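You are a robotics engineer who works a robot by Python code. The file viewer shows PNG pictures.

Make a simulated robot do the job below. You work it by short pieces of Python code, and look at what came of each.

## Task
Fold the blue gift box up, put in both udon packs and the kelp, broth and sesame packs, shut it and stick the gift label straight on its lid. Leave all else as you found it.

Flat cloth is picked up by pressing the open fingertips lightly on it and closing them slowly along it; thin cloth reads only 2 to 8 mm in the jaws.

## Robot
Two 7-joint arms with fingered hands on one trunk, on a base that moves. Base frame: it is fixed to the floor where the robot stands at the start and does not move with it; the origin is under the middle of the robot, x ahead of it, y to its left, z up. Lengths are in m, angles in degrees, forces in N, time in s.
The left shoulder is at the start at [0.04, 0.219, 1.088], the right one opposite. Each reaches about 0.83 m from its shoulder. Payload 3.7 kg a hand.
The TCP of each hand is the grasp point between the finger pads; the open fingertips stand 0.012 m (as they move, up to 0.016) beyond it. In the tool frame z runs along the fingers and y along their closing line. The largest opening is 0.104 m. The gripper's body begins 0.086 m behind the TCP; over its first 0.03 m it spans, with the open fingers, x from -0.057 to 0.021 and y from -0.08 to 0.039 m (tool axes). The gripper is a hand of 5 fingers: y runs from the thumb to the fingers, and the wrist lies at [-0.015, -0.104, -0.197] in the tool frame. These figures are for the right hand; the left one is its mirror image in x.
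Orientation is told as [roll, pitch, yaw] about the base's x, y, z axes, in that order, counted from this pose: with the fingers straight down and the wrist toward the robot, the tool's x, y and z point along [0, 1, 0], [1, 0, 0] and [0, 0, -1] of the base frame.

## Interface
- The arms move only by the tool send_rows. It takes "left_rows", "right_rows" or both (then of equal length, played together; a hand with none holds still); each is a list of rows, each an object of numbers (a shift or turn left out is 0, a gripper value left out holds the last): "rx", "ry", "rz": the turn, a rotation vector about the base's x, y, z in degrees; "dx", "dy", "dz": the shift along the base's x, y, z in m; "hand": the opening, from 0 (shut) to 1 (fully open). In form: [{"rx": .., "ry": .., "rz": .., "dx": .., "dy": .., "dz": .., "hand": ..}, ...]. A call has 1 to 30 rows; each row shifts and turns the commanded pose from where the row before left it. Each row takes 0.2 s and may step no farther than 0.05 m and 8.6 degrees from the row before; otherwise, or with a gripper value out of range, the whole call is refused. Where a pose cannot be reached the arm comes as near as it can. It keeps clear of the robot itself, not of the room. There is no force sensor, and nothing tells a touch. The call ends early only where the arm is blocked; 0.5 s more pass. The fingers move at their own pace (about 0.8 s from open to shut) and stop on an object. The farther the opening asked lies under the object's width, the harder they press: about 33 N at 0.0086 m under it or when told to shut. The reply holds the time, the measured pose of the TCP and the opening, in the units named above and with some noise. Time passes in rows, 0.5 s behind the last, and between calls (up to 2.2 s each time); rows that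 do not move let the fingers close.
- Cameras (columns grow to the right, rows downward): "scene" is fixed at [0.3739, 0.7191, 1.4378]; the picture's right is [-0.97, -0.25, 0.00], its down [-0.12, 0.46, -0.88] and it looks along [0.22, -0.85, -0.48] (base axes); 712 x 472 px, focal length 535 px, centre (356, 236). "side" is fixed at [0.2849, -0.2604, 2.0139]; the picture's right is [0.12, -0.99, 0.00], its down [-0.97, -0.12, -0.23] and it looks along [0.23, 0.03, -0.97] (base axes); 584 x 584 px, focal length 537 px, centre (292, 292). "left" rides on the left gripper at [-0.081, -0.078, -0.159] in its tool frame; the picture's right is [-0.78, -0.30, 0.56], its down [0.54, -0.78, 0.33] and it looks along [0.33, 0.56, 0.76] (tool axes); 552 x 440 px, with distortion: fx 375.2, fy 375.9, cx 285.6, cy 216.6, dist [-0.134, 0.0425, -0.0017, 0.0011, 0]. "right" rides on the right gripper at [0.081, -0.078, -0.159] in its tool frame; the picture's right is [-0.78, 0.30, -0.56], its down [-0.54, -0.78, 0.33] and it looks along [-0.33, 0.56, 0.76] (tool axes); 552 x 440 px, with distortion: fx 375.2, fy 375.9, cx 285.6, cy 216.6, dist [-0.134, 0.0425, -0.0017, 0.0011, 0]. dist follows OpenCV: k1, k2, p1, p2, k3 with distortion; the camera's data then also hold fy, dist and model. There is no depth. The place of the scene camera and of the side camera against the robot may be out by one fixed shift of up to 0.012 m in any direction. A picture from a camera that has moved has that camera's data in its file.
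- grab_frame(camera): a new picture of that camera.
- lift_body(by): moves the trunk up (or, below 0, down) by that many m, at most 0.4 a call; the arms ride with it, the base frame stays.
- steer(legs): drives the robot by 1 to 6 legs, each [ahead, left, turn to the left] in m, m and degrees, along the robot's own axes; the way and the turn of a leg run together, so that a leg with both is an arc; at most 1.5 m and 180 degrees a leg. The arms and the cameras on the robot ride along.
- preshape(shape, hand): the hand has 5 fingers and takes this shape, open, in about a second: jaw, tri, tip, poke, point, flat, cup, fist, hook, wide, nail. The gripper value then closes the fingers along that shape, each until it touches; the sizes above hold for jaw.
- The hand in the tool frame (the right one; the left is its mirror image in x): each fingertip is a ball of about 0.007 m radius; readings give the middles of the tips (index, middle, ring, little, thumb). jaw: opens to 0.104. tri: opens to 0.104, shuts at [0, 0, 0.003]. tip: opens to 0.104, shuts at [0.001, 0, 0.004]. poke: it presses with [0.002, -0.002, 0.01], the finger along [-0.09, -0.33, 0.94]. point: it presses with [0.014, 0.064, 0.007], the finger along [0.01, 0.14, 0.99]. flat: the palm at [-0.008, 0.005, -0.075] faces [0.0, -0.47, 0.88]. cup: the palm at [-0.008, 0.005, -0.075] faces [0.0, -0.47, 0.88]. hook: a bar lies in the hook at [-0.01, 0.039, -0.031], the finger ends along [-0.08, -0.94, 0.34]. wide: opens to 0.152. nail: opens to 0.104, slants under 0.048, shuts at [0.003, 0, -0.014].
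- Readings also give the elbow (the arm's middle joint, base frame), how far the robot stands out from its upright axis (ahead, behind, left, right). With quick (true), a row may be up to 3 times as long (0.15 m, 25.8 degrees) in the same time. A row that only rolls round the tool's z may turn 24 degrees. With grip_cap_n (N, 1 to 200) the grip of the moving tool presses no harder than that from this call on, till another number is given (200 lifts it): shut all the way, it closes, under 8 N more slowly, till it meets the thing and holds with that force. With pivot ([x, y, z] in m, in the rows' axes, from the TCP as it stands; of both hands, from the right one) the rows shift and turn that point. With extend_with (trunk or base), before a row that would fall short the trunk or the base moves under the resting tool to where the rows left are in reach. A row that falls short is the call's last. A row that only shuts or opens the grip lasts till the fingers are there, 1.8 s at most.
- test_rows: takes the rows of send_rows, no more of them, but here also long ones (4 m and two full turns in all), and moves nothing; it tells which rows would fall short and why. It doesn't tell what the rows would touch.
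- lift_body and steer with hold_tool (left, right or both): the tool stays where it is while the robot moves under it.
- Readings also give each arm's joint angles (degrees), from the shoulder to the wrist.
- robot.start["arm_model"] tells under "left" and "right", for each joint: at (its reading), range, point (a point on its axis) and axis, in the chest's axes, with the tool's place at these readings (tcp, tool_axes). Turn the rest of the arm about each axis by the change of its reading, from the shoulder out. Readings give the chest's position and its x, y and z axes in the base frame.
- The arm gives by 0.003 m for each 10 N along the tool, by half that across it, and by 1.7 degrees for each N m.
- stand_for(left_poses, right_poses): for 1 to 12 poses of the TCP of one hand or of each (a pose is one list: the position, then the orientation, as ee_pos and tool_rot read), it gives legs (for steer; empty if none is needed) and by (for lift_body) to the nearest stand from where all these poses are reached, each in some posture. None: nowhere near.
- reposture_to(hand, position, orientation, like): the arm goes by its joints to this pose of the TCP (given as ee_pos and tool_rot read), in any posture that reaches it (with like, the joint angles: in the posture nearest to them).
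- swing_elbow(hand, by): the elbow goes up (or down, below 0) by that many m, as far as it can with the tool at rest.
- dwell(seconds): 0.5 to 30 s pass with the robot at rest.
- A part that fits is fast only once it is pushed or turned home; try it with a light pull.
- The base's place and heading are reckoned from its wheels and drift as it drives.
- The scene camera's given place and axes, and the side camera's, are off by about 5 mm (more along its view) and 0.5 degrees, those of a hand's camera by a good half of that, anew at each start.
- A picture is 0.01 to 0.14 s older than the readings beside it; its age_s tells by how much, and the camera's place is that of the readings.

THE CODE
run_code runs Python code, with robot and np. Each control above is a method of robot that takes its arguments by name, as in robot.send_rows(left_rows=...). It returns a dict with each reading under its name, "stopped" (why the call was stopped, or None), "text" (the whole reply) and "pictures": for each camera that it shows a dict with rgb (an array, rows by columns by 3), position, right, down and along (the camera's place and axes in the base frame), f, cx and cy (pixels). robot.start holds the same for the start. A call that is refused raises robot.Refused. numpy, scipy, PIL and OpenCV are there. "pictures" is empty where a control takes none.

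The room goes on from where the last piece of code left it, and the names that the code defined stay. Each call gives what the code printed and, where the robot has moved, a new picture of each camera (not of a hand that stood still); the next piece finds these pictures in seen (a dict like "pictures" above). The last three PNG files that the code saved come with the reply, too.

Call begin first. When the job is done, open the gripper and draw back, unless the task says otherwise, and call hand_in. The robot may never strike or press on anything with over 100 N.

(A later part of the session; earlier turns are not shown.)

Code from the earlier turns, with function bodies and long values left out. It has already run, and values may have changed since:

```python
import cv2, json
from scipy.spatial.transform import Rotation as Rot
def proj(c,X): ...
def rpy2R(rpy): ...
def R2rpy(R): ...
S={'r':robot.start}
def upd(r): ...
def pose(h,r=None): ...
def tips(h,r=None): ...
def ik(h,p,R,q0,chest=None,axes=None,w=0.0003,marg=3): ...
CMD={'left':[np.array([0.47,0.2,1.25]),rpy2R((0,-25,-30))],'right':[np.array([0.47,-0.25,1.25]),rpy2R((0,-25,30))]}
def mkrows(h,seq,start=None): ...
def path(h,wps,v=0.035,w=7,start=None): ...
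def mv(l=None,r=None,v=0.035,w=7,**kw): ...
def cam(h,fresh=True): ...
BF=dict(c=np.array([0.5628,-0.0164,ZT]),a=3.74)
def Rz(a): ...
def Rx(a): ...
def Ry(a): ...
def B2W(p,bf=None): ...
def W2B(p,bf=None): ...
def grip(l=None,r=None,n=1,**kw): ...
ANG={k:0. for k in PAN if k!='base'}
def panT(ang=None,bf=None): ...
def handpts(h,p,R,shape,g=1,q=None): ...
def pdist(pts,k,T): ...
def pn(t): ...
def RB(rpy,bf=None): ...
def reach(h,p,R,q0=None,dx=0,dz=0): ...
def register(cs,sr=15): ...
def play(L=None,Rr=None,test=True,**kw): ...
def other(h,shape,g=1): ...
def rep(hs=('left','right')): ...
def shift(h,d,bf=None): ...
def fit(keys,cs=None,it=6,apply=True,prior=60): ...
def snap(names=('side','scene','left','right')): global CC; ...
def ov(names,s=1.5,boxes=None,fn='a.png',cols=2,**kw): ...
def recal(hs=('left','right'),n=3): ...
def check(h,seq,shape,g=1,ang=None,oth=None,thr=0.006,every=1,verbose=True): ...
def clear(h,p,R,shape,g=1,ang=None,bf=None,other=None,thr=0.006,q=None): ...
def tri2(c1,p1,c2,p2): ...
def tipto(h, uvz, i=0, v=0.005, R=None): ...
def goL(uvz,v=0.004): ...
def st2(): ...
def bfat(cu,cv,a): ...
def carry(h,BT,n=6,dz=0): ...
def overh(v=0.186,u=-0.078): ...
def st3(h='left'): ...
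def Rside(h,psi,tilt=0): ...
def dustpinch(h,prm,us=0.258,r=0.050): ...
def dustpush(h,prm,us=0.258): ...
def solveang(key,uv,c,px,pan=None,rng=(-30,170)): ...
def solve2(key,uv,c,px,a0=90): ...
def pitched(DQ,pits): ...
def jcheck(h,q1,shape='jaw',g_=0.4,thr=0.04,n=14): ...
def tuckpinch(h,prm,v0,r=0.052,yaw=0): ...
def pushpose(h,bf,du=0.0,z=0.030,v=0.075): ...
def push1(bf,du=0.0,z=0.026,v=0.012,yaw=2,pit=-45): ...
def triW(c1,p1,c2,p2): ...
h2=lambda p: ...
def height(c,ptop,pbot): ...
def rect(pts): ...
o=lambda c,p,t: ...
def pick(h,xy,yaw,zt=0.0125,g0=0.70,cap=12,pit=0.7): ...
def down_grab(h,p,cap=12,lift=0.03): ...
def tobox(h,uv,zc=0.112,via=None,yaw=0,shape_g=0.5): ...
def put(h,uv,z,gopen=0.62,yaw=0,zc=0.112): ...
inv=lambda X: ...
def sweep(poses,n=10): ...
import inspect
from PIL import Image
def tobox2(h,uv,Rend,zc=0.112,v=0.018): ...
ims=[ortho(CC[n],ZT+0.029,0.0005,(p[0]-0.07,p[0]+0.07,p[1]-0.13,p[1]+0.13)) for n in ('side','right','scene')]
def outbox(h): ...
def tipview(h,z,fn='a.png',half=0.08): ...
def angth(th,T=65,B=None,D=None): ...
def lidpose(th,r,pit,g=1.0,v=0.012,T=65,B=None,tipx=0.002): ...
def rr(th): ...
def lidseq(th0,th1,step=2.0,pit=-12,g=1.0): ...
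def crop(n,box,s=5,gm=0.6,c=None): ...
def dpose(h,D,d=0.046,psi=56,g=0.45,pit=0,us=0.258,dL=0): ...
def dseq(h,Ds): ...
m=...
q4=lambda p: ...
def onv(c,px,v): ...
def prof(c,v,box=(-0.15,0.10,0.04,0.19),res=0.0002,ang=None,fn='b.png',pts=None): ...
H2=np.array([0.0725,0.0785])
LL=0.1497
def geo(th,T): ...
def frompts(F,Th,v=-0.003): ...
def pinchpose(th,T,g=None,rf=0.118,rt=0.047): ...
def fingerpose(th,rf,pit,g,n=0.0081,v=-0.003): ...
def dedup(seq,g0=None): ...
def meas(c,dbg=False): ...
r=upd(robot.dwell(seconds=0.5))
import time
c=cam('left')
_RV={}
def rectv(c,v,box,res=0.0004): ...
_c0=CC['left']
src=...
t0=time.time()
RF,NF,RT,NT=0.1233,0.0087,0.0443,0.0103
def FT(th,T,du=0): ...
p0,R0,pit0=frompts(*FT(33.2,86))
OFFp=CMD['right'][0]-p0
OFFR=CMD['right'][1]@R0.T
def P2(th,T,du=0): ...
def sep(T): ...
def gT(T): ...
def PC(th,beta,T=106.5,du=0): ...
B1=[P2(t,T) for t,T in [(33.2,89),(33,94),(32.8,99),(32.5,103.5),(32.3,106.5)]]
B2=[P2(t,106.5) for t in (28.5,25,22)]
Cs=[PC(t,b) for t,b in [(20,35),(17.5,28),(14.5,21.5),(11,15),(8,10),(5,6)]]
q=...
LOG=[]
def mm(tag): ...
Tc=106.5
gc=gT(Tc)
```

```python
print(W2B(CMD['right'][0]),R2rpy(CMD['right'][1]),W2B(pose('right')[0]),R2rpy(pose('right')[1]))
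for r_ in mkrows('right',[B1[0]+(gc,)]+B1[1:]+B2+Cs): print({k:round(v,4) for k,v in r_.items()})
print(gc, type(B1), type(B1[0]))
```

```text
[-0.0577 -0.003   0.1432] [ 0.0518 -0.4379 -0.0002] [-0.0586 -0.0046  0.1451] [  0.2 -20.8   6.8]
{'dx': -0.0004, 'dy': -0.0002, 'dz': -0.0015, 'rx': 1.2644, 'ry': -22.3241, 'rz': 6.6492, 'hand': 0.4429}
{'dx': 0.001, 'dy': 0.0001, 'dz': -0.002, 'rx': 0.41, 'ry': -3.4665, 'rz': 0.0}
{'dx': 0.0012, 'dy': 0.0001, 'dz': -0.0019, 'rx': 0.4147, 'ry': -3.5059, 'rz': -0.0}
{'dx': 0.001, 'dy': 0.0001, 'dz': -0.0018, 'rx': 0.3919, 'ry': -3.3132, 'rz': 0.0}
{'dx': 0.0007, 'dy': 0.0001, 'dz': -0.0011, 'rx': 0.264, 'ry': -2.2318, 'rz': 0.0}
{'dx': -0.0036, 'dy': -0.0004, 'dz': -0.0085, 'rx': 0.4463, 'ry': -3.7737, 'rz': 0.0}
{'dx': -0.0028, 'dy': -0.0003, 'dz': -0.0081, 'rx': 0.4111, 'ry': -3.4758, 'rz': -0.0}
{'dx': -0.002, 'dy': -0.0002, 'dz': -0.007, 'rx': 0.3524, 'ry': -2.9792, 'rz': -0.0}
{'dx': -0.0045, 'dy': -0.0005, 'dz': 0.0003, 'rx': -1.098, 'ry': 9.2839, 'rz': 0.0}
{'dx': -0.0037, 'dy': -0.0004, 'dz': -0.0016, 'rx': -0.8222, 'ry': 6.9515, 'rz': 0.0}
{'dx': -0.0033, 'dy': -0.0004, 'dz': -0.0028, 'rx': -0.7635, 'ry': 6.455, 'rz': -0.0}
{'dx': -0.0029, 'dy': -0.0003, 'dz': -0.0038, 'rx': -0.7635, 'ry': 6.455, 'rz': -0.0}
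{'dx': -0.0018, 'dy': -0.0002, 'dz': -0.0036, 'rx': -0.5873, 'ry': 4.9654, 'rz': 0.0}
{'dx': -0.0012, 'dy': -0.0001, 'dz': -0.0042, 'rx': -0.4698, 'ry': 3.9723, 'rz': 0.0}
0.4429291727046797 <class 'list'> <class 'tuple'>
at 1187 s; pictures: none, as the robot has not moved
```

```python
R0=np.array([[0,1,0],[1,0,0],[0,0,-1.]])
print(R2rpy(CMD['right'][1]),R2rpy(pose('right')[1]),S['r']['right_tool_rot'])
p_a,R_a,_=frompts(*FT(33.2,86)); OFFp=CMD['right'][0]-p_a; OFFR=CMD['right'][1]@R_a.T; print('offsets',(OFFp*1000).round(1),np.degrees(Rot.from_matrix(OFFR).as_rotvec()).round(2))
B1=[P2(t,T) for t,T in [(33.2,89),(33,94),(32.8,99),(32.5,103.5),(32.3,106.5)]]
B2=[P2(t,106.5) for t in (28.5,25,22)]
CB=[(20.3,37.5),(18,30.5),(15,23.5),(11.5,17),(8,11),(5,6)]
Cs=[PC(t,b) for t,b in CB]
for r_ in mkrows('right',B1+B2+Cs): print({k:round(v,4) for k,v in r_.items()})
q=S['r']['right_joint angles']
for e in [B1[-1],B2[-1],Cs[-1]]:
    q,er=ik('right',e[0],e[1],q); print((W2B(e[0])*1000).round(1),R2rpy(e[1]).round(1),q.round(0),round(er,4))
print(robot.test_rows(right_rows=mkrows('right',B1+B2+Cs))['text'])
c=cam('left'); print(meas(c)); print((W2B(tips('right'))*1000).round(1), W2B(c['position']),W2B(_c0['position']))
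```

```text
[  0.     -20.8274   6.7452] [  0.2 -20.8   6.8] [0.2, -20.8, 6.8]
offsets [ 0.   0.  -2.6] [ 0.05 -0.44 -0.  ]
{'dx': 0.0007, 'dy': 0.0001, 'dz': -0.0009, 'rx': 0.2299, 'ry': -1.944, 'rz': -0.0}
{'dx': 0.001, 'dy': 0.0001, 'dz': -0.0019, 'rx': 0.41, 'ry': -3.4665, 'rz': 0.0}
{'dx': 0.0011, 'dy': 0.0001, 'dz': -0.0018, 'rx': 0.4147, 'ry': -3.5059, 'rz': 0.0}
{'dx': 0.001, 'dy': 0.0001, 'dz': -0.0018, 'rx': 0.3919, 'ry': -3.3132, 'rz': -0.0}
{'dx': 0.0007, 'dy': 0.0001, 'dz': -0.0011, 'rx': 0.264, 'ry': -2.2318, 'rz': 0.0}
{'dx': -0.0037, 'dy': -0.0004, 'dz': -0.0085, 'rx': 0.4463, 'ry': -3.7737, 'rz': -0.0}
{'dx': -0.0029, 'dy': -0.0003, 'dz': -0.008, 'rx': 0.4111, 'ry': -3.4758, 'rz': 0.0}
{'dx': -0.0021, 'dy': -0.0002, 'dz': -0.007, 'rx': 0.3524, 'ry': -2.9792, 'rz': -0.0}
{'dx': -0.0035, 'dy': -0.0004, 'dz': -0.0004, 'rx': -0.8044, 'ry': 6.8012, 'rz': -0.0}
{'dx': -0.0036, 'dy': -0.0004, 'dz': -0.0014, 'rx': -0.8222, 'ry': 6.9515, 'rz': 0.0}
{'dx': -0.0035, 'dy': -0.0004, 'dz': -0.0027, 'rx': -0.8222, 'ry': 6.9515, 'rz': -0.0}
{'dx': -0.003, 'dy': -0.0004, 'dz': -0.004, 'rx': -0.7635, 'ry': 6.455, 'rz': 0.0}
{'dx': -0.0022, 'dy': -0.0003, 'dz': -0.0043, 'rx': -0.7047, 'ry': 5.9585, 'rz': -0.0}
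{'dx': -0.0012, 'dy': -0.0001, 'dz': -0.0038, 'rx': -0.5873, 'ry': 4.9654, 'rz': 0.0}
[-53.3  -3.  135.7] [ -0.  -35.4   6.7] [ 59.  39. -69. 126.   2. -79.  72.] 0.0
[-61.9  -3.  112.2] [  0.  -45.7   6.7] [ 51.  41. -74. 127. -19. -75.  80.] 0.0
[-79.   -3.   95.8] [-0.  -7.3  6.7] [ 63.  35. -62. 118.  35. -90.  61.] 0.0
every row is in reach
right fingertips at the last pose, as now bent (base frame): [[0.482, -0.069, 1.006], [0.486, -0.086, 1.006], [0.484, -0.102, 1.009], [0.483, -0.119, 1.022], [0.418, -0.083, 0.999]]
{'th': np.float64(32.83857174470148), 'T': np.float64(85.35546322419367), 'du': 0.6000000000007388, 'margin': np.float64(-21.046903073439623), 'n': 500, 'tip': array([-95.8, 103.9]), 'fold': array([-52.9, 159.9])}
[[-26.6   1.8 153. ]
 [-25.2 -15.2 153.9]
 [-29.8 -31.9 154.8]
 [-34.8 -48.2 166.8]
 [-88.5  -5.  130.5]] [-0.0763  0.3677  0.1423] [-0.0761  0.3678  0.1423]
at 1187 s; pictures: scene, side
```

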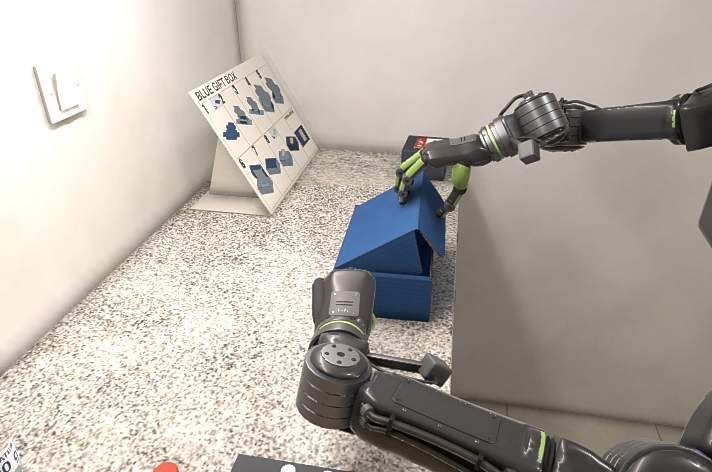

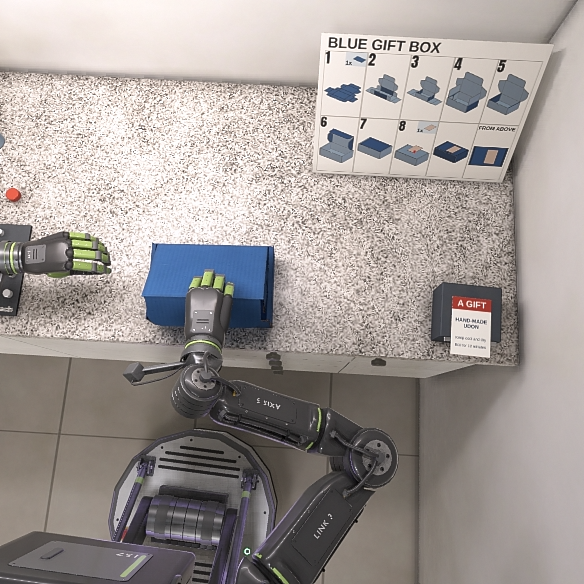

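```python
LOG=[]
Tc=106.5; gc=float(gT(Tc))
play(Rr=[B1[0]+(gc,)]+B1[1:],test=False); m=mm('fold')
for it in range(2):
    if -12<m['margin']<1.5:
        dT=(3.5-m['margin'])/1.2; Tc+=dT; g2=float(min(gT(Tc),gc-0.031)) if dT>3.5 else None
        if g2: gc=g2
        play(Rr=[P2(32.3,Tc)+(g2,)],test=False); m=mm('more')
ok=1.5<=m['margin']<14
if ok:
    du=m['du']/1000-0.0004
    play(Rr=[P2(t,Tc,du) for t in (28.5,25,22)],test=False)
    ez=(pose('right')[0]-CMD['right'][0])[2]*1000; print('z err',ez); m2=mm('in')
    if ez<4.2 and m2.get('th',99)<24.5:
        play(Rr=path('right',[PC(t,b,Tc,du) for t,b in CB],v=0.04,w=8.4),test=False); rep(['right']); LOG.append(('down',cam('left')))
else:
    play(Rr=path('right',[P2(33,98)+(0.516,),P2(33.2,91),P2(33.2,86)],v=0.04,w=8),test=False)
ims=[prof(c,0.107,box=(-0.12,0.02,0.05,0.175),res=0.0003,fn=None) for t,c in LOG]
while len(ims)%3: ims.append(ims[0]*0)
Image.fromarray(np.vstack([np.hstack(ims[i:i+3]) for i in range(0,len(ims),3)])).save('b.png')
```

```text
fold 1188.6 {'th': np.float64(30.9), 'T': np.float64(98.8), 'du': np.float64(4.6), 'margin': np.float64(-5.6), 'n': np.int64(561), 'tip': array([-77.9,  90. ]), 'fold': array([-51.4, 155.3])} w 0.0438
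more 1189.2 {'th': np.float64(29.0), 'T': np.float64(92.6), 'du': np.float64(11.8), 'margin': np.float64(-10.8), 'n': np.int64(492), 'tip': array([-76.1,  86.9]), 'fold': array([-44.7, 150.1])} w 0.0435
more 1189.9 {'th': np.float64(24.4), 'T': np.float64(80.8), 'du': np.float64(19.8), 'margin': np.float64(-19.7), 'n': np.int64(304), 'tip': array([-77.2,  77.8]), 'fold': array([-38.1, 136.5])} w 0.0301
at 1192 s; pictures: scene, side, b.png
```

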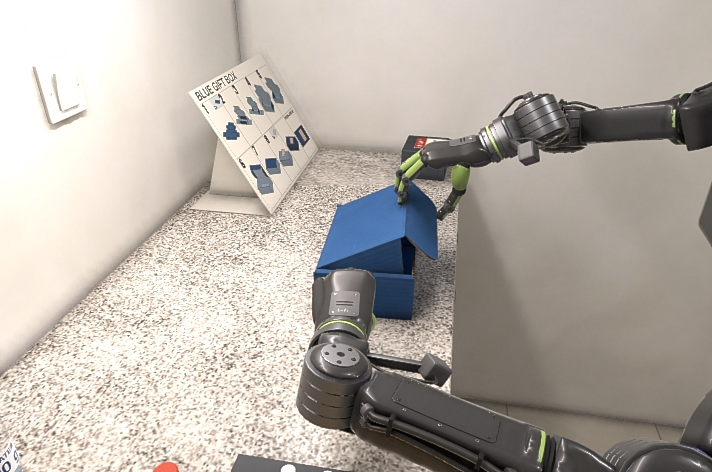

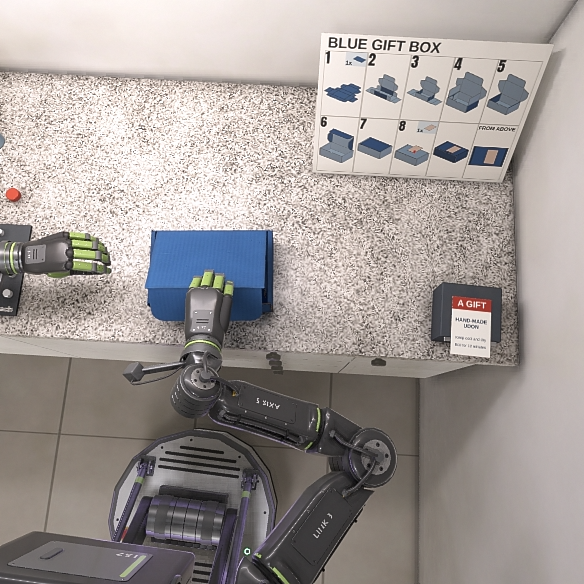

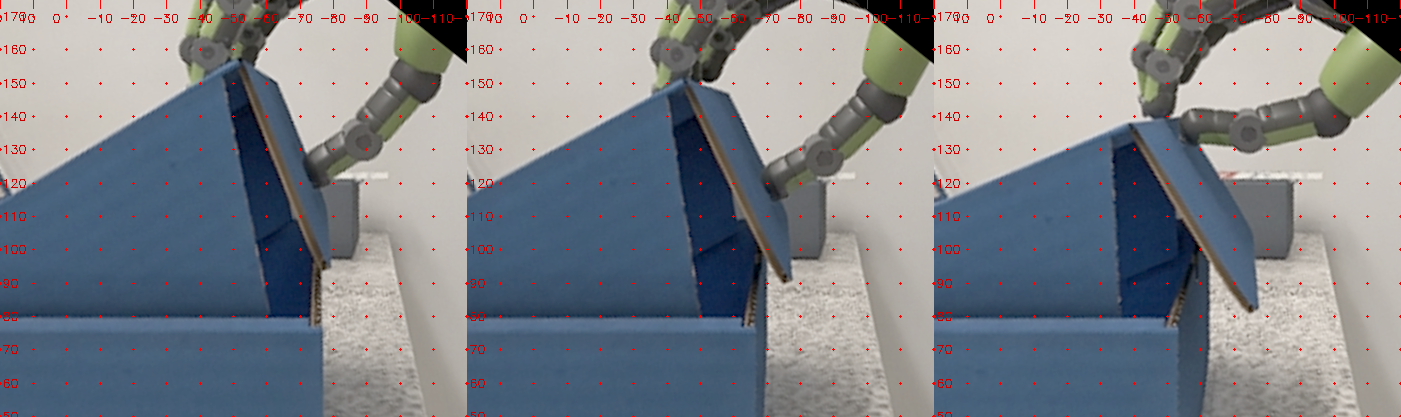

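```python
upd(robot.dwell(seconds=0.5)); snap(); prof(CC['left'],0.107,box=(-0.12,0.13,0.04,0.19))
print((W2B(tips('right'))*1000).round(1),S['r']['right_gripper_width'])
BFold=dict(BF); BF['c']=BF['c']+Rz(BF['a'])@[0.027,0,0]; ANG.update(angth(30,T=75,D=90,B=91))
fit(['x','y','a','B','L','T']); ov(['left','right','scene','side'],1.2,fn='a.png')
```

```text
[[-25.3   1.3 152.2]
 [-24.4 -15.6 151.4]
 [-26.2 -31.7 156.6]
 [-28.8 -47.7 167.7]
 [-89.7  -4.2 128.2]] 0.0544
fit {'x': -0.7, 'y': 0.9, 'a': 1.1, 'B': 90.7, 'L': 63.0, 'T': 69.5} med px 0.43 | box in counter frame [-11.  -52.1   0. ] 3.5
at 1192 s; pictures: scene, side, b.png, a.png
```

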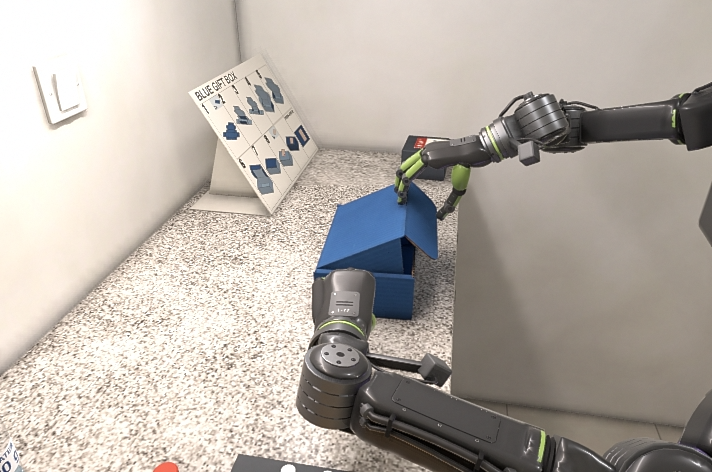

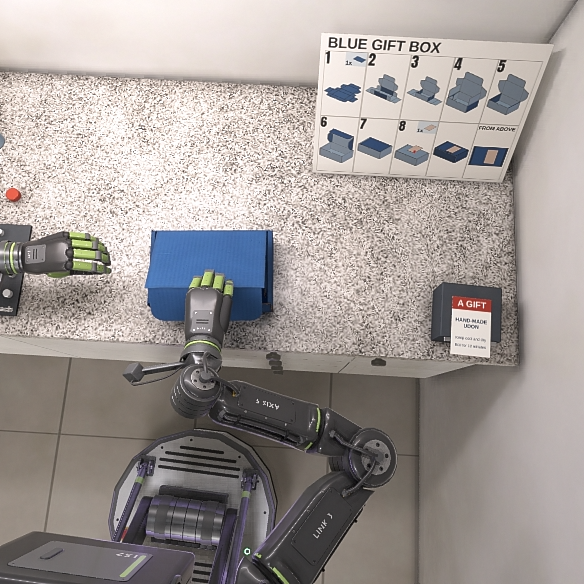

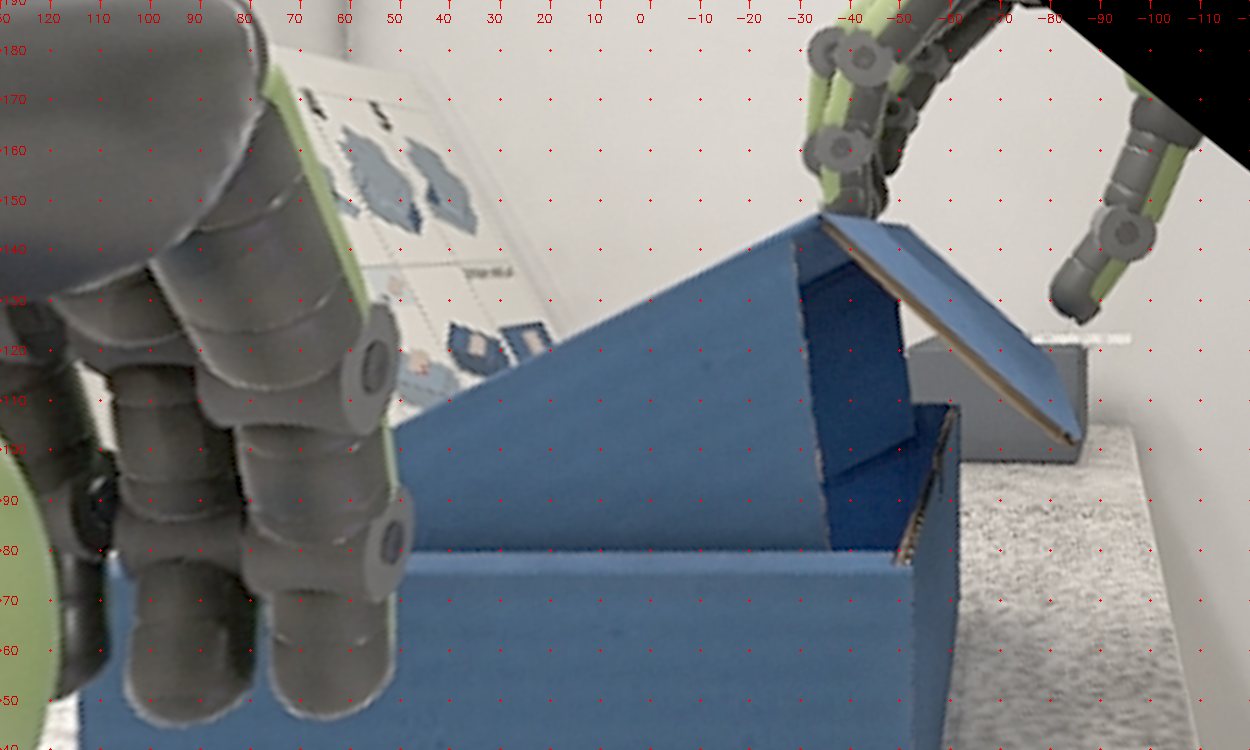

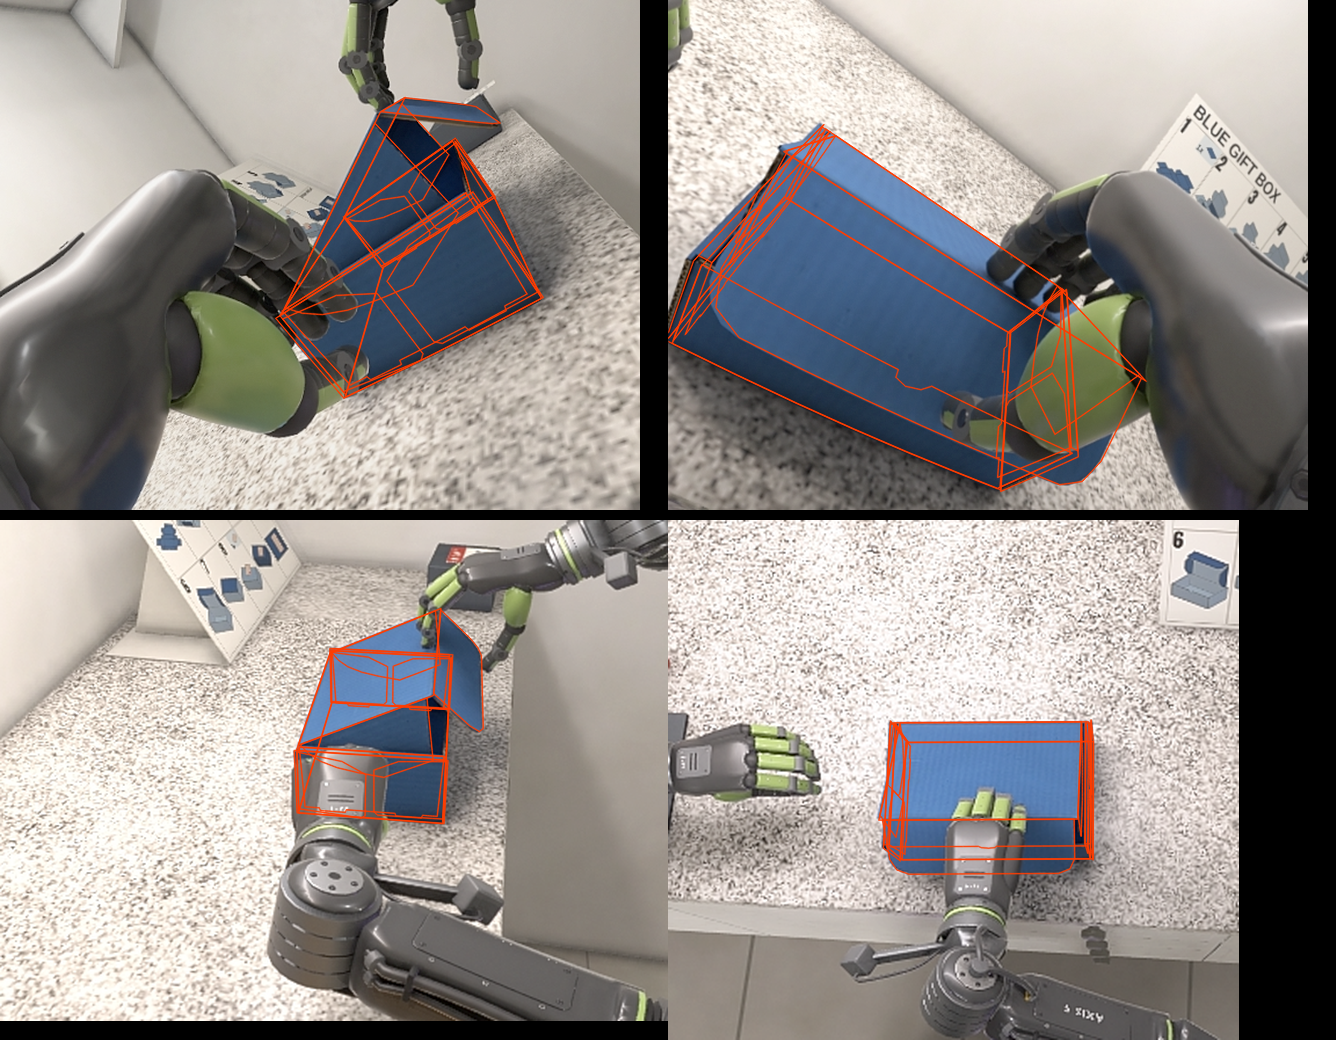

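```python
H2=np.array([0.0752,0.0785]); LL=0.1497
tp=W2B(tips('right')); print((tp*1000).round(1))
F=tp[:2,[0,2]].mean(0); d=F-H2; rho=np.linalg.norm(d); th_now=np.degrees(np.arctan2(d[1],-d[0])-np.arcsin(0.0082/rho)); print(th_now,rho)
OFFp=np.array([0.0003,0.0015,-0.0012])
def FP(th,rf,pit,g=0.516,v=-0.003):
    p,R,_=fingerpose(th,rf,pit,g,v=v); return p+OFFp,R
print(W2B(CMD['right'][0]),W2B(FP(th_now,rho,-20.8)[0]))
wps=[FP(th_now+f*(33-th_now),rho+f*(0.122-rho),-20.8+f*20) for f in np.linspace(0.1,1,10)]
play(Rr=wps); upd(robot.dwell(seconds=0.5)); print((W2B(tips('right'))*1000).round(1))
ANG.update(angth(33,T=68,D=90,B=90.7)); snap(); fit(['x','y','a','B','L','T']); prof(CC['left'],0.107,box=(-0.15,0.10,0.04,0.19))
for yaw,pit,rol in [(-80,-20,0),(-85,-20,-8),(-90,-15,-10)]:
    R=RB((0,0,0)); R=Rz(BF['a'])@Ry(-rol)@rpy2R((0,pit,yaw))
    pts,rs,tag=handpts('left',B2W((0.12,0.01,0.058)),R,'jaw',0.1); dB=(pdist(pts,'B',panT())-rs); 
    p=B2W((0.12-dB.min(),0.01,0.058))
    for dx in (0,0.04,0.07):
        q,e,_=reach('left',p,R,S['r']['left_joint angles'],dx=dx); print(yaw,pit,rol,dx,W2B(p).round(4),q.round(0),round(e,4))
    print(clear('left',p,R,'jaw',0.1,thr=0.012,other=other('right','jaw',0.5)))
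```

```text
[[ -51.7    1.3  152.2]
 [ -51.1  -15.6  151.4]
 [ -53.2  -31.7  156.6]
 [ -56.1  -47.5  167.7]
 [-116.1   -2.9  128.2]]
26.866097117856196 0.14628812336344527
[-0.0842 -0.0023  0.1432] [-0.0838 -0.0016  0.1423]
[[-21.5   4.2 151. ]
 [-20.9 -12.4 150. ]
 [-20.7 -28.5 155.5]
 [-19.2 -44.4 166.8]
 [-90.3  -1.4 150.7]]
fit {'x': 0.8, 'y': 0.4, 'a': -0.1, 'B': 91.0, 'L': 57.1, 'T': 69.1} med px 0.55 | box in counter frame [-10.2 -51.8   0. ] 3.43
-80 -20 0 0 [0.0963 0.01   0.058 ] [ 80.  -7. -61.   8. 114. -56. -78.] 0.0212
-80 -20 0 0.04 [0.0963 0.01   0.058 ] [ 74.  -0. -54.  27. 100. -58. -66.] 0.0
-80 -20 0 0.07 [0.0963 0.01   0.058 ] [ 67.   8. -55.  48.  94. -56. -53.] 0.0
{'B': (3.2, 'th0'), 'L': (3.2, 'th0')}
-85 -20 -8 0 [0.0894 0.01   0.058 ] [ 80.  -7. -59.   8. 113. -62. -75.] 0.039
-85 -20 -8 0.04 [0.0894 0.01   0.058 ] [ 80.  -7. -60.   8. 114. -67. -75.] 0.0123
-85 -20 -8 0.07 [0.0894 0.01   0.058 ] [ 73.   1. -53.  29. 103. -66. -62.] 0.0
{'B': (0.0, 'i2'), 'L': (1.7, 'i1')}
-90 -15 -10 0 [0.0905 0.01   0.058 ] [ 81.  -7. -57.   8. 107. -65. -75.] 0.0553
-90 -15 -10 0.04 [0.0905 0.01   0.058 ] [ 81.  -7. -67.   8. 117. -69. -74.] 0.0287
-90 -15 -10 0.07 [0.0905 0.01   0.058 ] [ 81.  -7. -69.   8. 120. -73. -74.] 0.009
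{'B': (0.0, 'i2'), 'L': (2.2, 'i1')}
at 1195 s; pictures: scene, right, side, b.png
```

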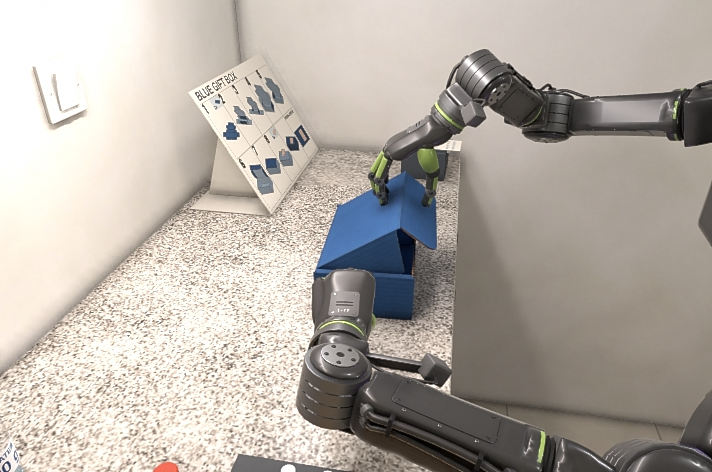

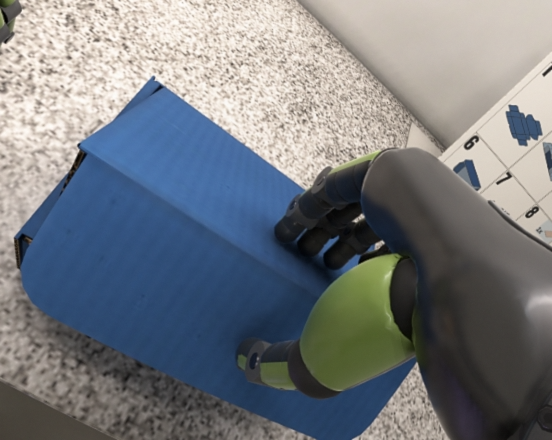

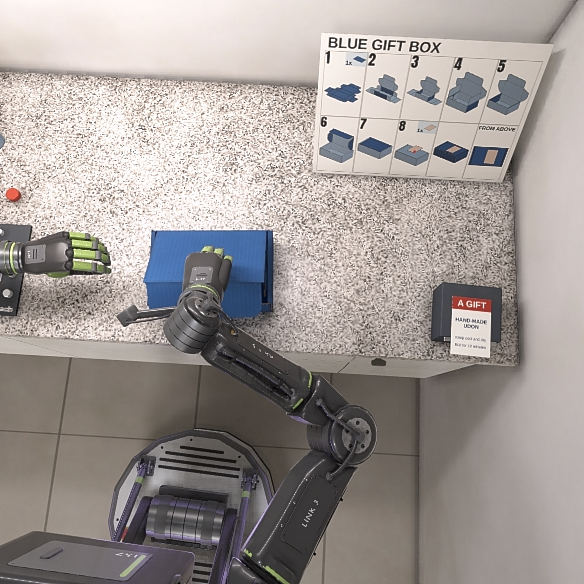

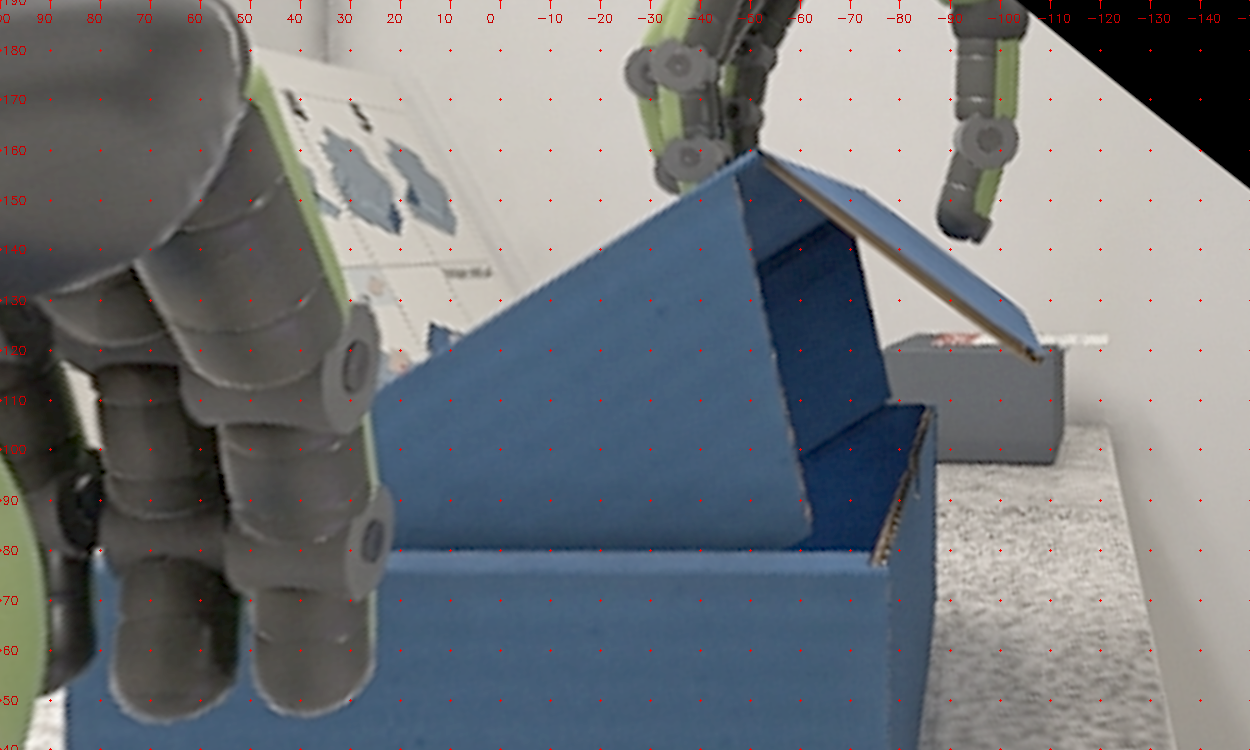

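```python
RF,NF,RT,NT=0.118,0.0082,0.046,0.0093
OFFp=np.array([0.0003,0.0015,-0.0015]); OFFR=np.eye(3)
for dx in (0.05,0.075):
    q=S['r']['right_joint angles']
    for e in [CMD['right'],P2(33,86),P2(32,107),P2(22,107),PC(11,17),PC(0,0)]:
        q,er,_=reach('right',e[0],e[1],q,dx=dx); print(dx,q.round(0),round(er,4))
print(S['r']['chest position'],S['r']['trunk travel left (down, up)'])
```

```text
0.05 [ 73.  31. -59. 112.  49. -97.  58.] 0.0
0.05 [ 66.  36. -63. 124.  27. -89.  65.] 0.0
0.05 [ 59.  39. -68. 129.   5. -82.  71.] 0.0
0.05 [ 51.  41. -74. 130. -16. -77.  77.] 0.0
0.05 [ 60.  37. -66. 127.  22. -88.  67.] 0.0
0.05 [ 64.  33. -62. 117.  41. -93.  60.] 0.0
0.075 [  72.   32.  -59.  117.   49. -100.   61.] 0.0
0.075 [ 66.  37. -64. 129.  27. -93.  67.] 0.0
0.075 [ 59.  40. -70. 134.   4. -86.  72.] 0.0
0.075 [ 51.  42. -77. 135. -18. -82.  79.] 0.0
0.075 [ 60.  38. -67. 132.  21. -91.  70.] 0.0
0.075 [ 64.  34. -63. 122.  41. -96.  64.] 0.0
[-0.0506, 0.0089, 1.2078] [-0.445, 0.026]
at 1195 s; pictures: none, as the robot has not moved
```

```python
pR0=pose('right')[0].copy()
r=upd(robot.steer(legs=[[0.072,0,0]],hold_tool='right')); print(r['robot x, y, heading'],r['stopped']); recal()
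print((pose('right')[0]-pR0)*1000)
register([cam('left'),cam('right'),cam('left'),cam('right')],sr=14)
print((W2B(tips('right'))*1000).round(1), W2B(pose('left')[0]))
snap(); fit(['x','y','a','B','L','T'],apply=False)
```

```text
[0.0194, 0.0097, 0.4] None
[1.8 0.5 0.4]
n 86 res mm 0.47 x [-0.0021 -0.0032  0.0167]
shift at box mm [-0.4 -1.1 -0. ]
[[-19.9   5.3 151.4]
 [-20.5 -11.8 151.1]
 [-19.3 -27.4 155.9]
 [-17.8 -43.3 167.2]
 [-88.7  -0.  151.1]] [0.0684 0.2062 0.0833]
fit {'x': 0.6, 'y': 0.1, 'a': -0.2, 'B': 90.9, 'L': 56.4, 'T': 72.2} med px 0.66 | box in counter frame [ -9.6 -51.7   0. ] 3.25
at 1199 s; pictures: scene, left, side
```

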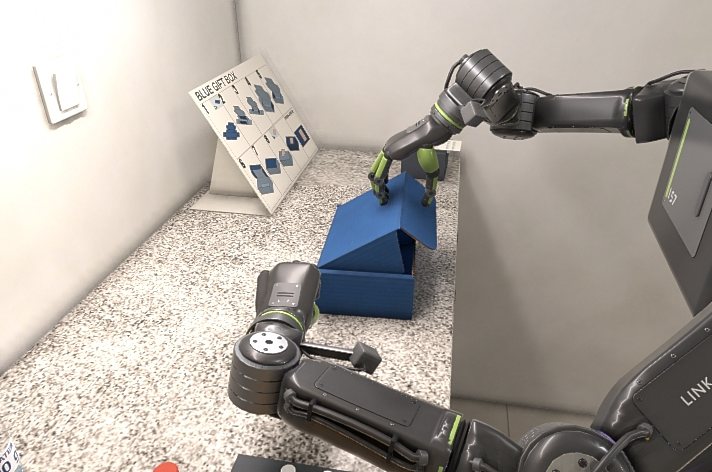

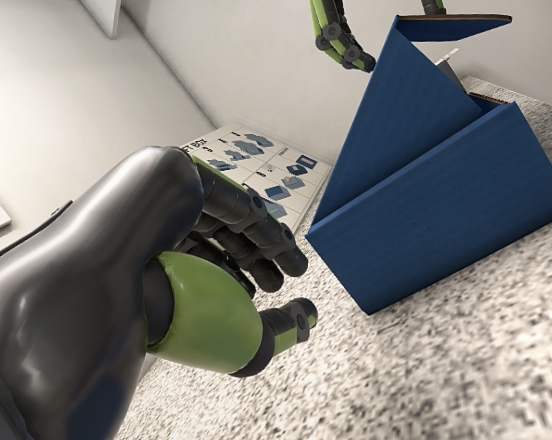

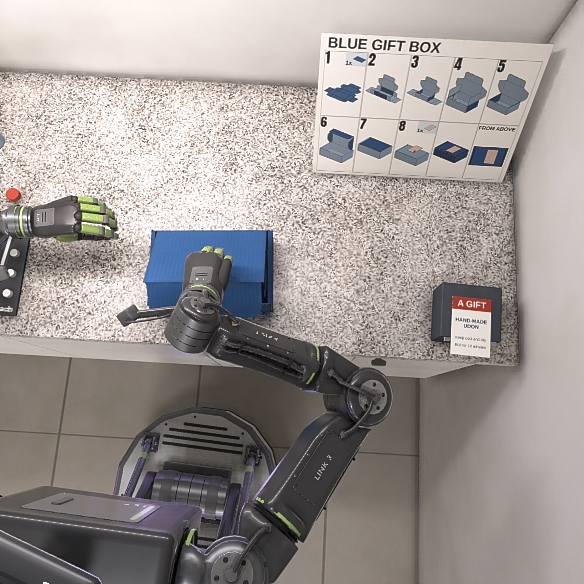

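```python
ANG.update(B=90.9,L=56.4,T=68)
Rb_=Rz(BF['a'])@Ry(6)@rpy2R((0,-20,-80))
pts,rs,tag=handpts('left',B2W((0.12,0.008,0.058)),Rb_,'jaw',0.0); dB=(pdist(pts,'B',panT())-rs)
for t in np.unique(tag): 
    if dB[tag==t].min()-dB.min()<0.008: print(pn(t),round((dB[tag==t].min()-dB.min())*1000,1))
ub=0.12-dB.min(); print(ub)
wL=[(B2W((0.10,0.19,0.085)),Rz(BF['a'])@rpy2R((0,-32,-80)),0.0),(B2W((ub+0.018,0.10,0.07)),Rb_),(B2W((ub+0.012,0.008,0.058)),Rb_)]
sL=path('left',wL,v=0.02,w=4)
othR=handpts('right',*P2(32,107),'jaw',0.5)
check('left',sL,'jaw',0.0,thr=0.02); check('left',sL[-1:],'jaw',0.0,thr=0.02,oth=othR)
print(robot.test_rows(left_rows=mkrows('left',sL))['text'])
```

```text
th0 0.0
th1 3.9
th2 6.0
i0 7.6
i1 2.5
i2 2.4
0.09195716260370781
left n 14 ik err 0.0 q end [ 71.   4. -55.  37.  99. -60. -55.] {'B': (13.4, 'th0', 13), 'eBl': (19.2, 'i2', 6), 'Sl': (15.9, 'i2', 6), 'Rl': (19.6, 'i1', 6), 'L': (13.4, 'th0', 13)}
left n 1 ik err 0.0 q end [ 71.   4. -55.  37.  99. -60. -55.] {'B': (13.4, 'th0', 0), 'L': (13.4, 'th0', 0)}
every row is in reach
left fingertips at the last pose, as now bent (base frame): [[0.655, -0.053, 0.969], [0.671, -0.048, 0.967], [0.687, -0.043, 0.969], [0.701, -0.036, 0.98], [0.653, -0.029, 0.961]]
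at 1199 s; pictures: scene, side
```

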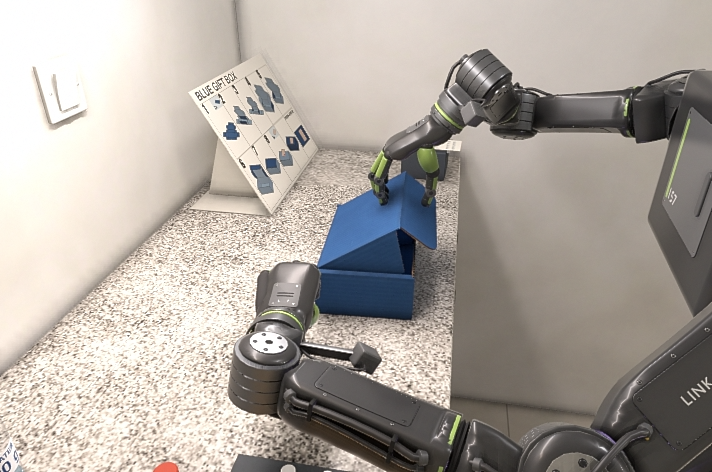

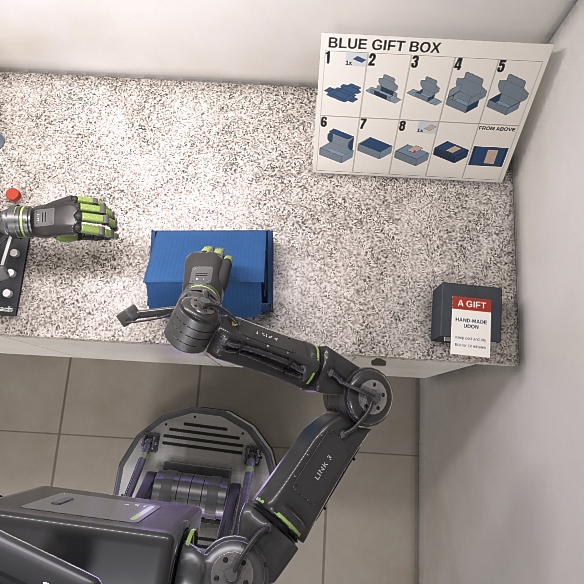

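```python
play(L=sL)
mv(l=[(B2W((ub+0.010,-0.004,0.058)),Rb_)],v=0.01); upd(robot.dwell(seconds=0.5)); e=pose('left')[0]-CMD['left'][0]; print(e*1000)
cS0=cam('side')
mv(l=[(B2W((ub-0.0015,-0.004,0.058))-e,Rb_)],v=0.003); rep(['left','right'])
print((W2B(tips('left'))*1000).round(1),(W2B(tips('right'))*1000).round(1))
snap(); fit(['x','y','a','B','L','T'],apply=False); ov(['left','right'],1.3,fn='a.png')
```

```text
[ 0.1826  0.8376 -1.1   ]
   left err [0.7 1.5 1.1] tipz [57.9 56.5 57.5 69.2 60.6] w 0.0002
   right err [-1.1 -1.7 -0.6] tipz [150.8 150.9 155.3 166.7 150.5] w 0.0541
[[ 88.9  -9.3  57.9]
 [103.7  -6.1  56.5]
 [118.2  -1.9  57.5]
 [134.    2.6  69.2]
 [ 93.9  -4.4  60.6]] [[-21.3   3.7 150.8]
 [-21.1 -12.6 150.9]
 [-20.6 -29.  155.3]
 [-19.2 -44.9 166.7]
 [-90.1  -1.7 150.5]]
fit {'x': -1.4, 'y': -0.2, 'a': -0.2, 'B': 89.9, 'L': 57.6, 'T': 70.3} med px 0.6 | box in counter frame [-11.6 -51.9   0. ] 3.2
at 1205 s; pictures: scene, left, side, a.png
```

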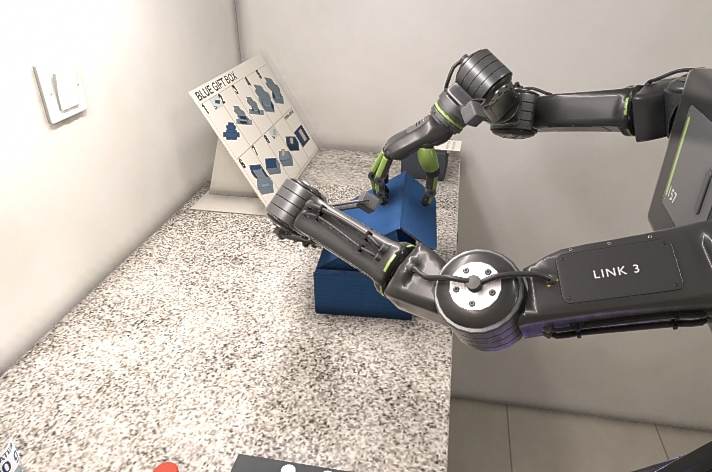

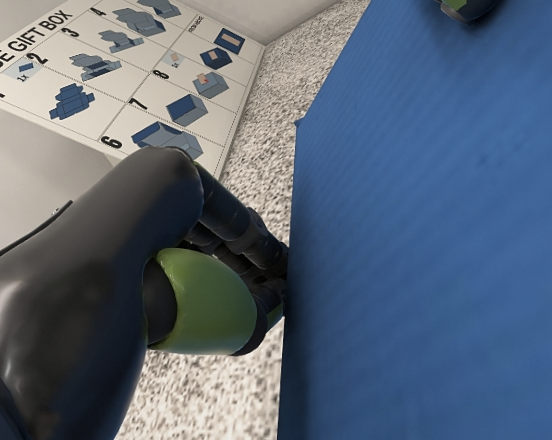

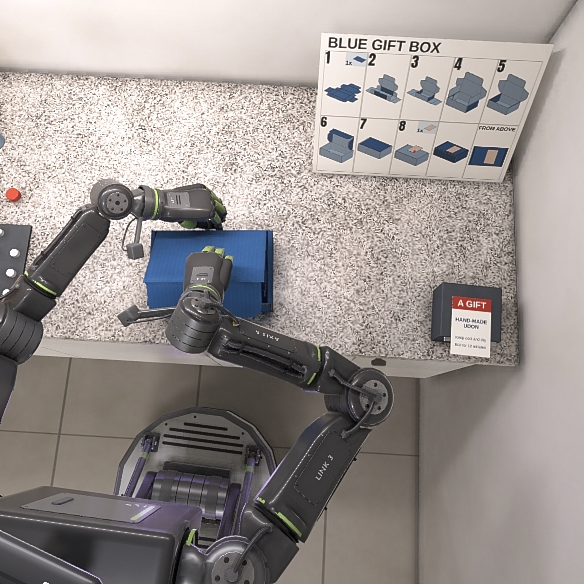

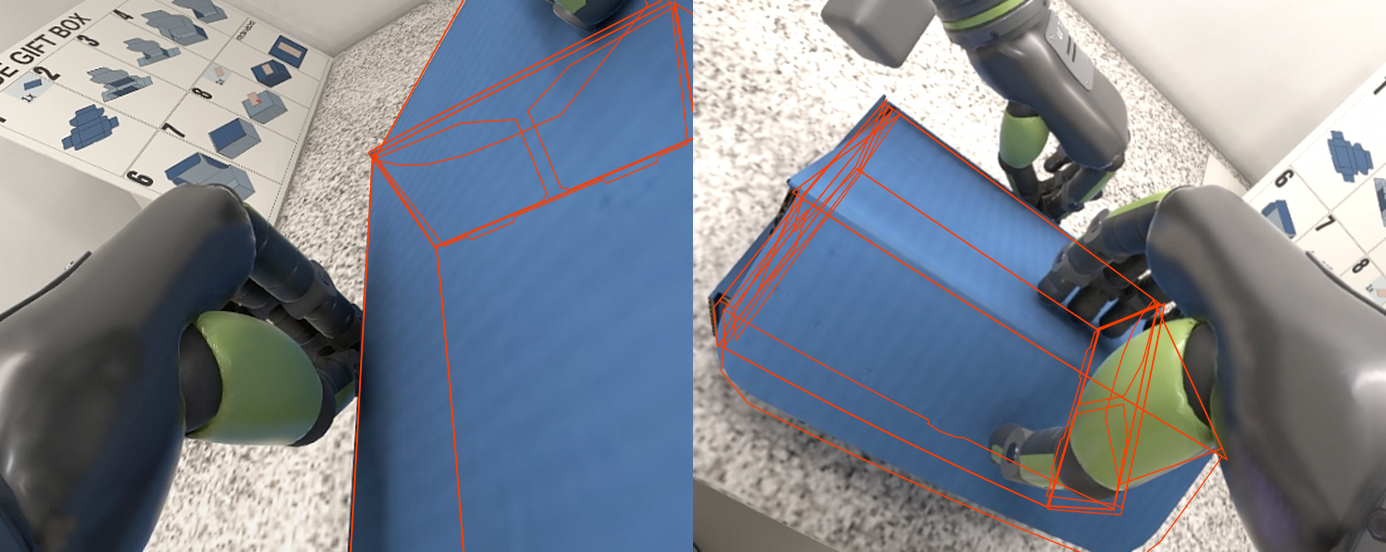

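```python
def hinge_u(c):
    # u of the lid's rear edge as the left camera sees it (on the plane of the hinge height)
    us=np.arange(0.06,0.10,0.0001); out=[]
    for v in (-0.09,-0.07,0.045,0.06):
        P=np.c_[us,np.full(len(us),v),np.full(len(us),0.080)]@Rz(BF['a']).T+BF['c']; uv=proj(c,P)
        im=cv2.remap(c['rgb'],uv[None,:,0].astype(np.float32),uv[None,:,1].astype(np.float32),cv2.INTER_LINEAR)[0].astype(float)
        bl=im[:,2]>im[:,0]*1.3+3; k=np.where(~bl)[0]; out.append(us[k[0]] if len(k) else np.nan)
    return (np.array(out)*1000).round(1)
print(hinge_u(cam('left')))
for i in range(3):
    mv(l=shift('left',(-0.002,0,0)),v=0.002); print(hinge_u(cam('left')),(W2B(tips('left'))[[0,4]]*1000).round(1).tolist(),S['r']['left_fingertips'][0])
```

```text
[75.  75.2 75.6 75.6]
[76.  76.2 76.7 77.1] [[85.0, -9.9, 56.7], [90.1, -5.0, 59.4]] [-0.003, 0.0043, 0.0042]
[73.  73.1 72.5 72.5] [[80.4, -8.6, 57.1], [88.0, -4.7, 60.1]] [-0.0061, 0.0034, 0.0044]
[67.9 67.2 63.5 62.9] [[74.1, -6.6, 57.4], [85.0, -8.0, 61.9]] [-0.0089, -0.0004, 0.0033]
at 1207 s; pictures: scene, left, side
```

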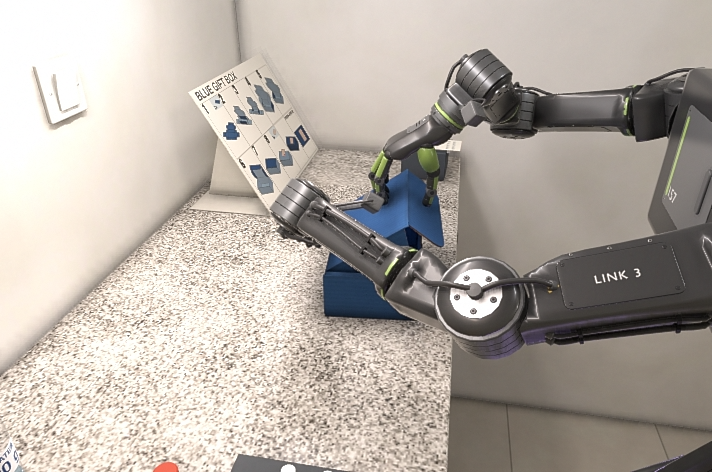

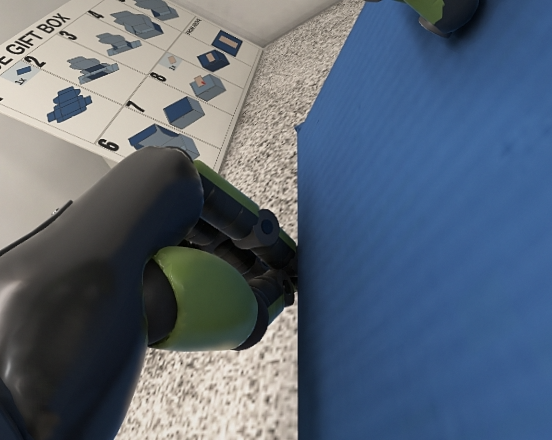

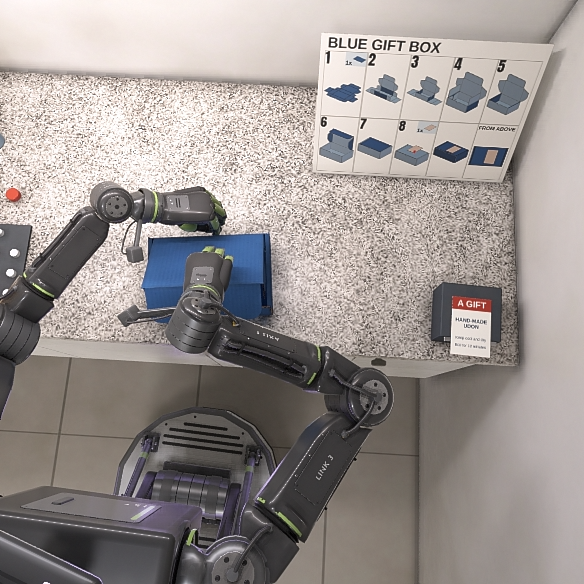

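```python
grip(l=0.2,n=3); upd(robot.dwell(seconds=1.0)); print(S['r']['left_fingertips'])
BF['c']=BF['c']+Rz(BF['a'])@[-0.010,0,0]; BF['a']+=1.7; ANG.update(L=54,T=69)
snap(); fit(['x','y','a','L','T'])
print((W2B(tips('left'))*1000).round(1),(W2B(tips('right'))*1000).round(1)); print(hinge_u(CC['left']))
ov(['left','right','scene','side'],1.2,fn='a.png')
```

```text
[[-0.0058, 0.0178, 0.0047], [0.0113, 0.0182, 0.004], [0.027, 0.0181, 0.0003], [0.0423, 0.0207, -0.0117], [0.0004, -0.0181, 0.0036]]
fit {'x': -2.0, 'y': 2.7, 'a': 0.3, 'L': 53.3, 'T': 73.0} med px 0.59 | box in counter frame [-21.9 -49.6   0. ] 5.41
[[ 93.  -28.5  60.8]
 [109.9 -26.3  59.8]
 [125.6 -22.7  61.6]
 [141.7 -19.   72.2]
 [ 93.1   6.2  49.6]] [[ -9.7   1.  151.9]
 [-10.7 -16.1 152. ]
 [-10.2 -31.7 156.4]
 [ -9.3 -47.7 167.7]
 [-78.4  -2.7 151.7]]
[76.2 76.4 76.5 76.6]
at 1210 s; pictures: scene, left, side, a.png
```

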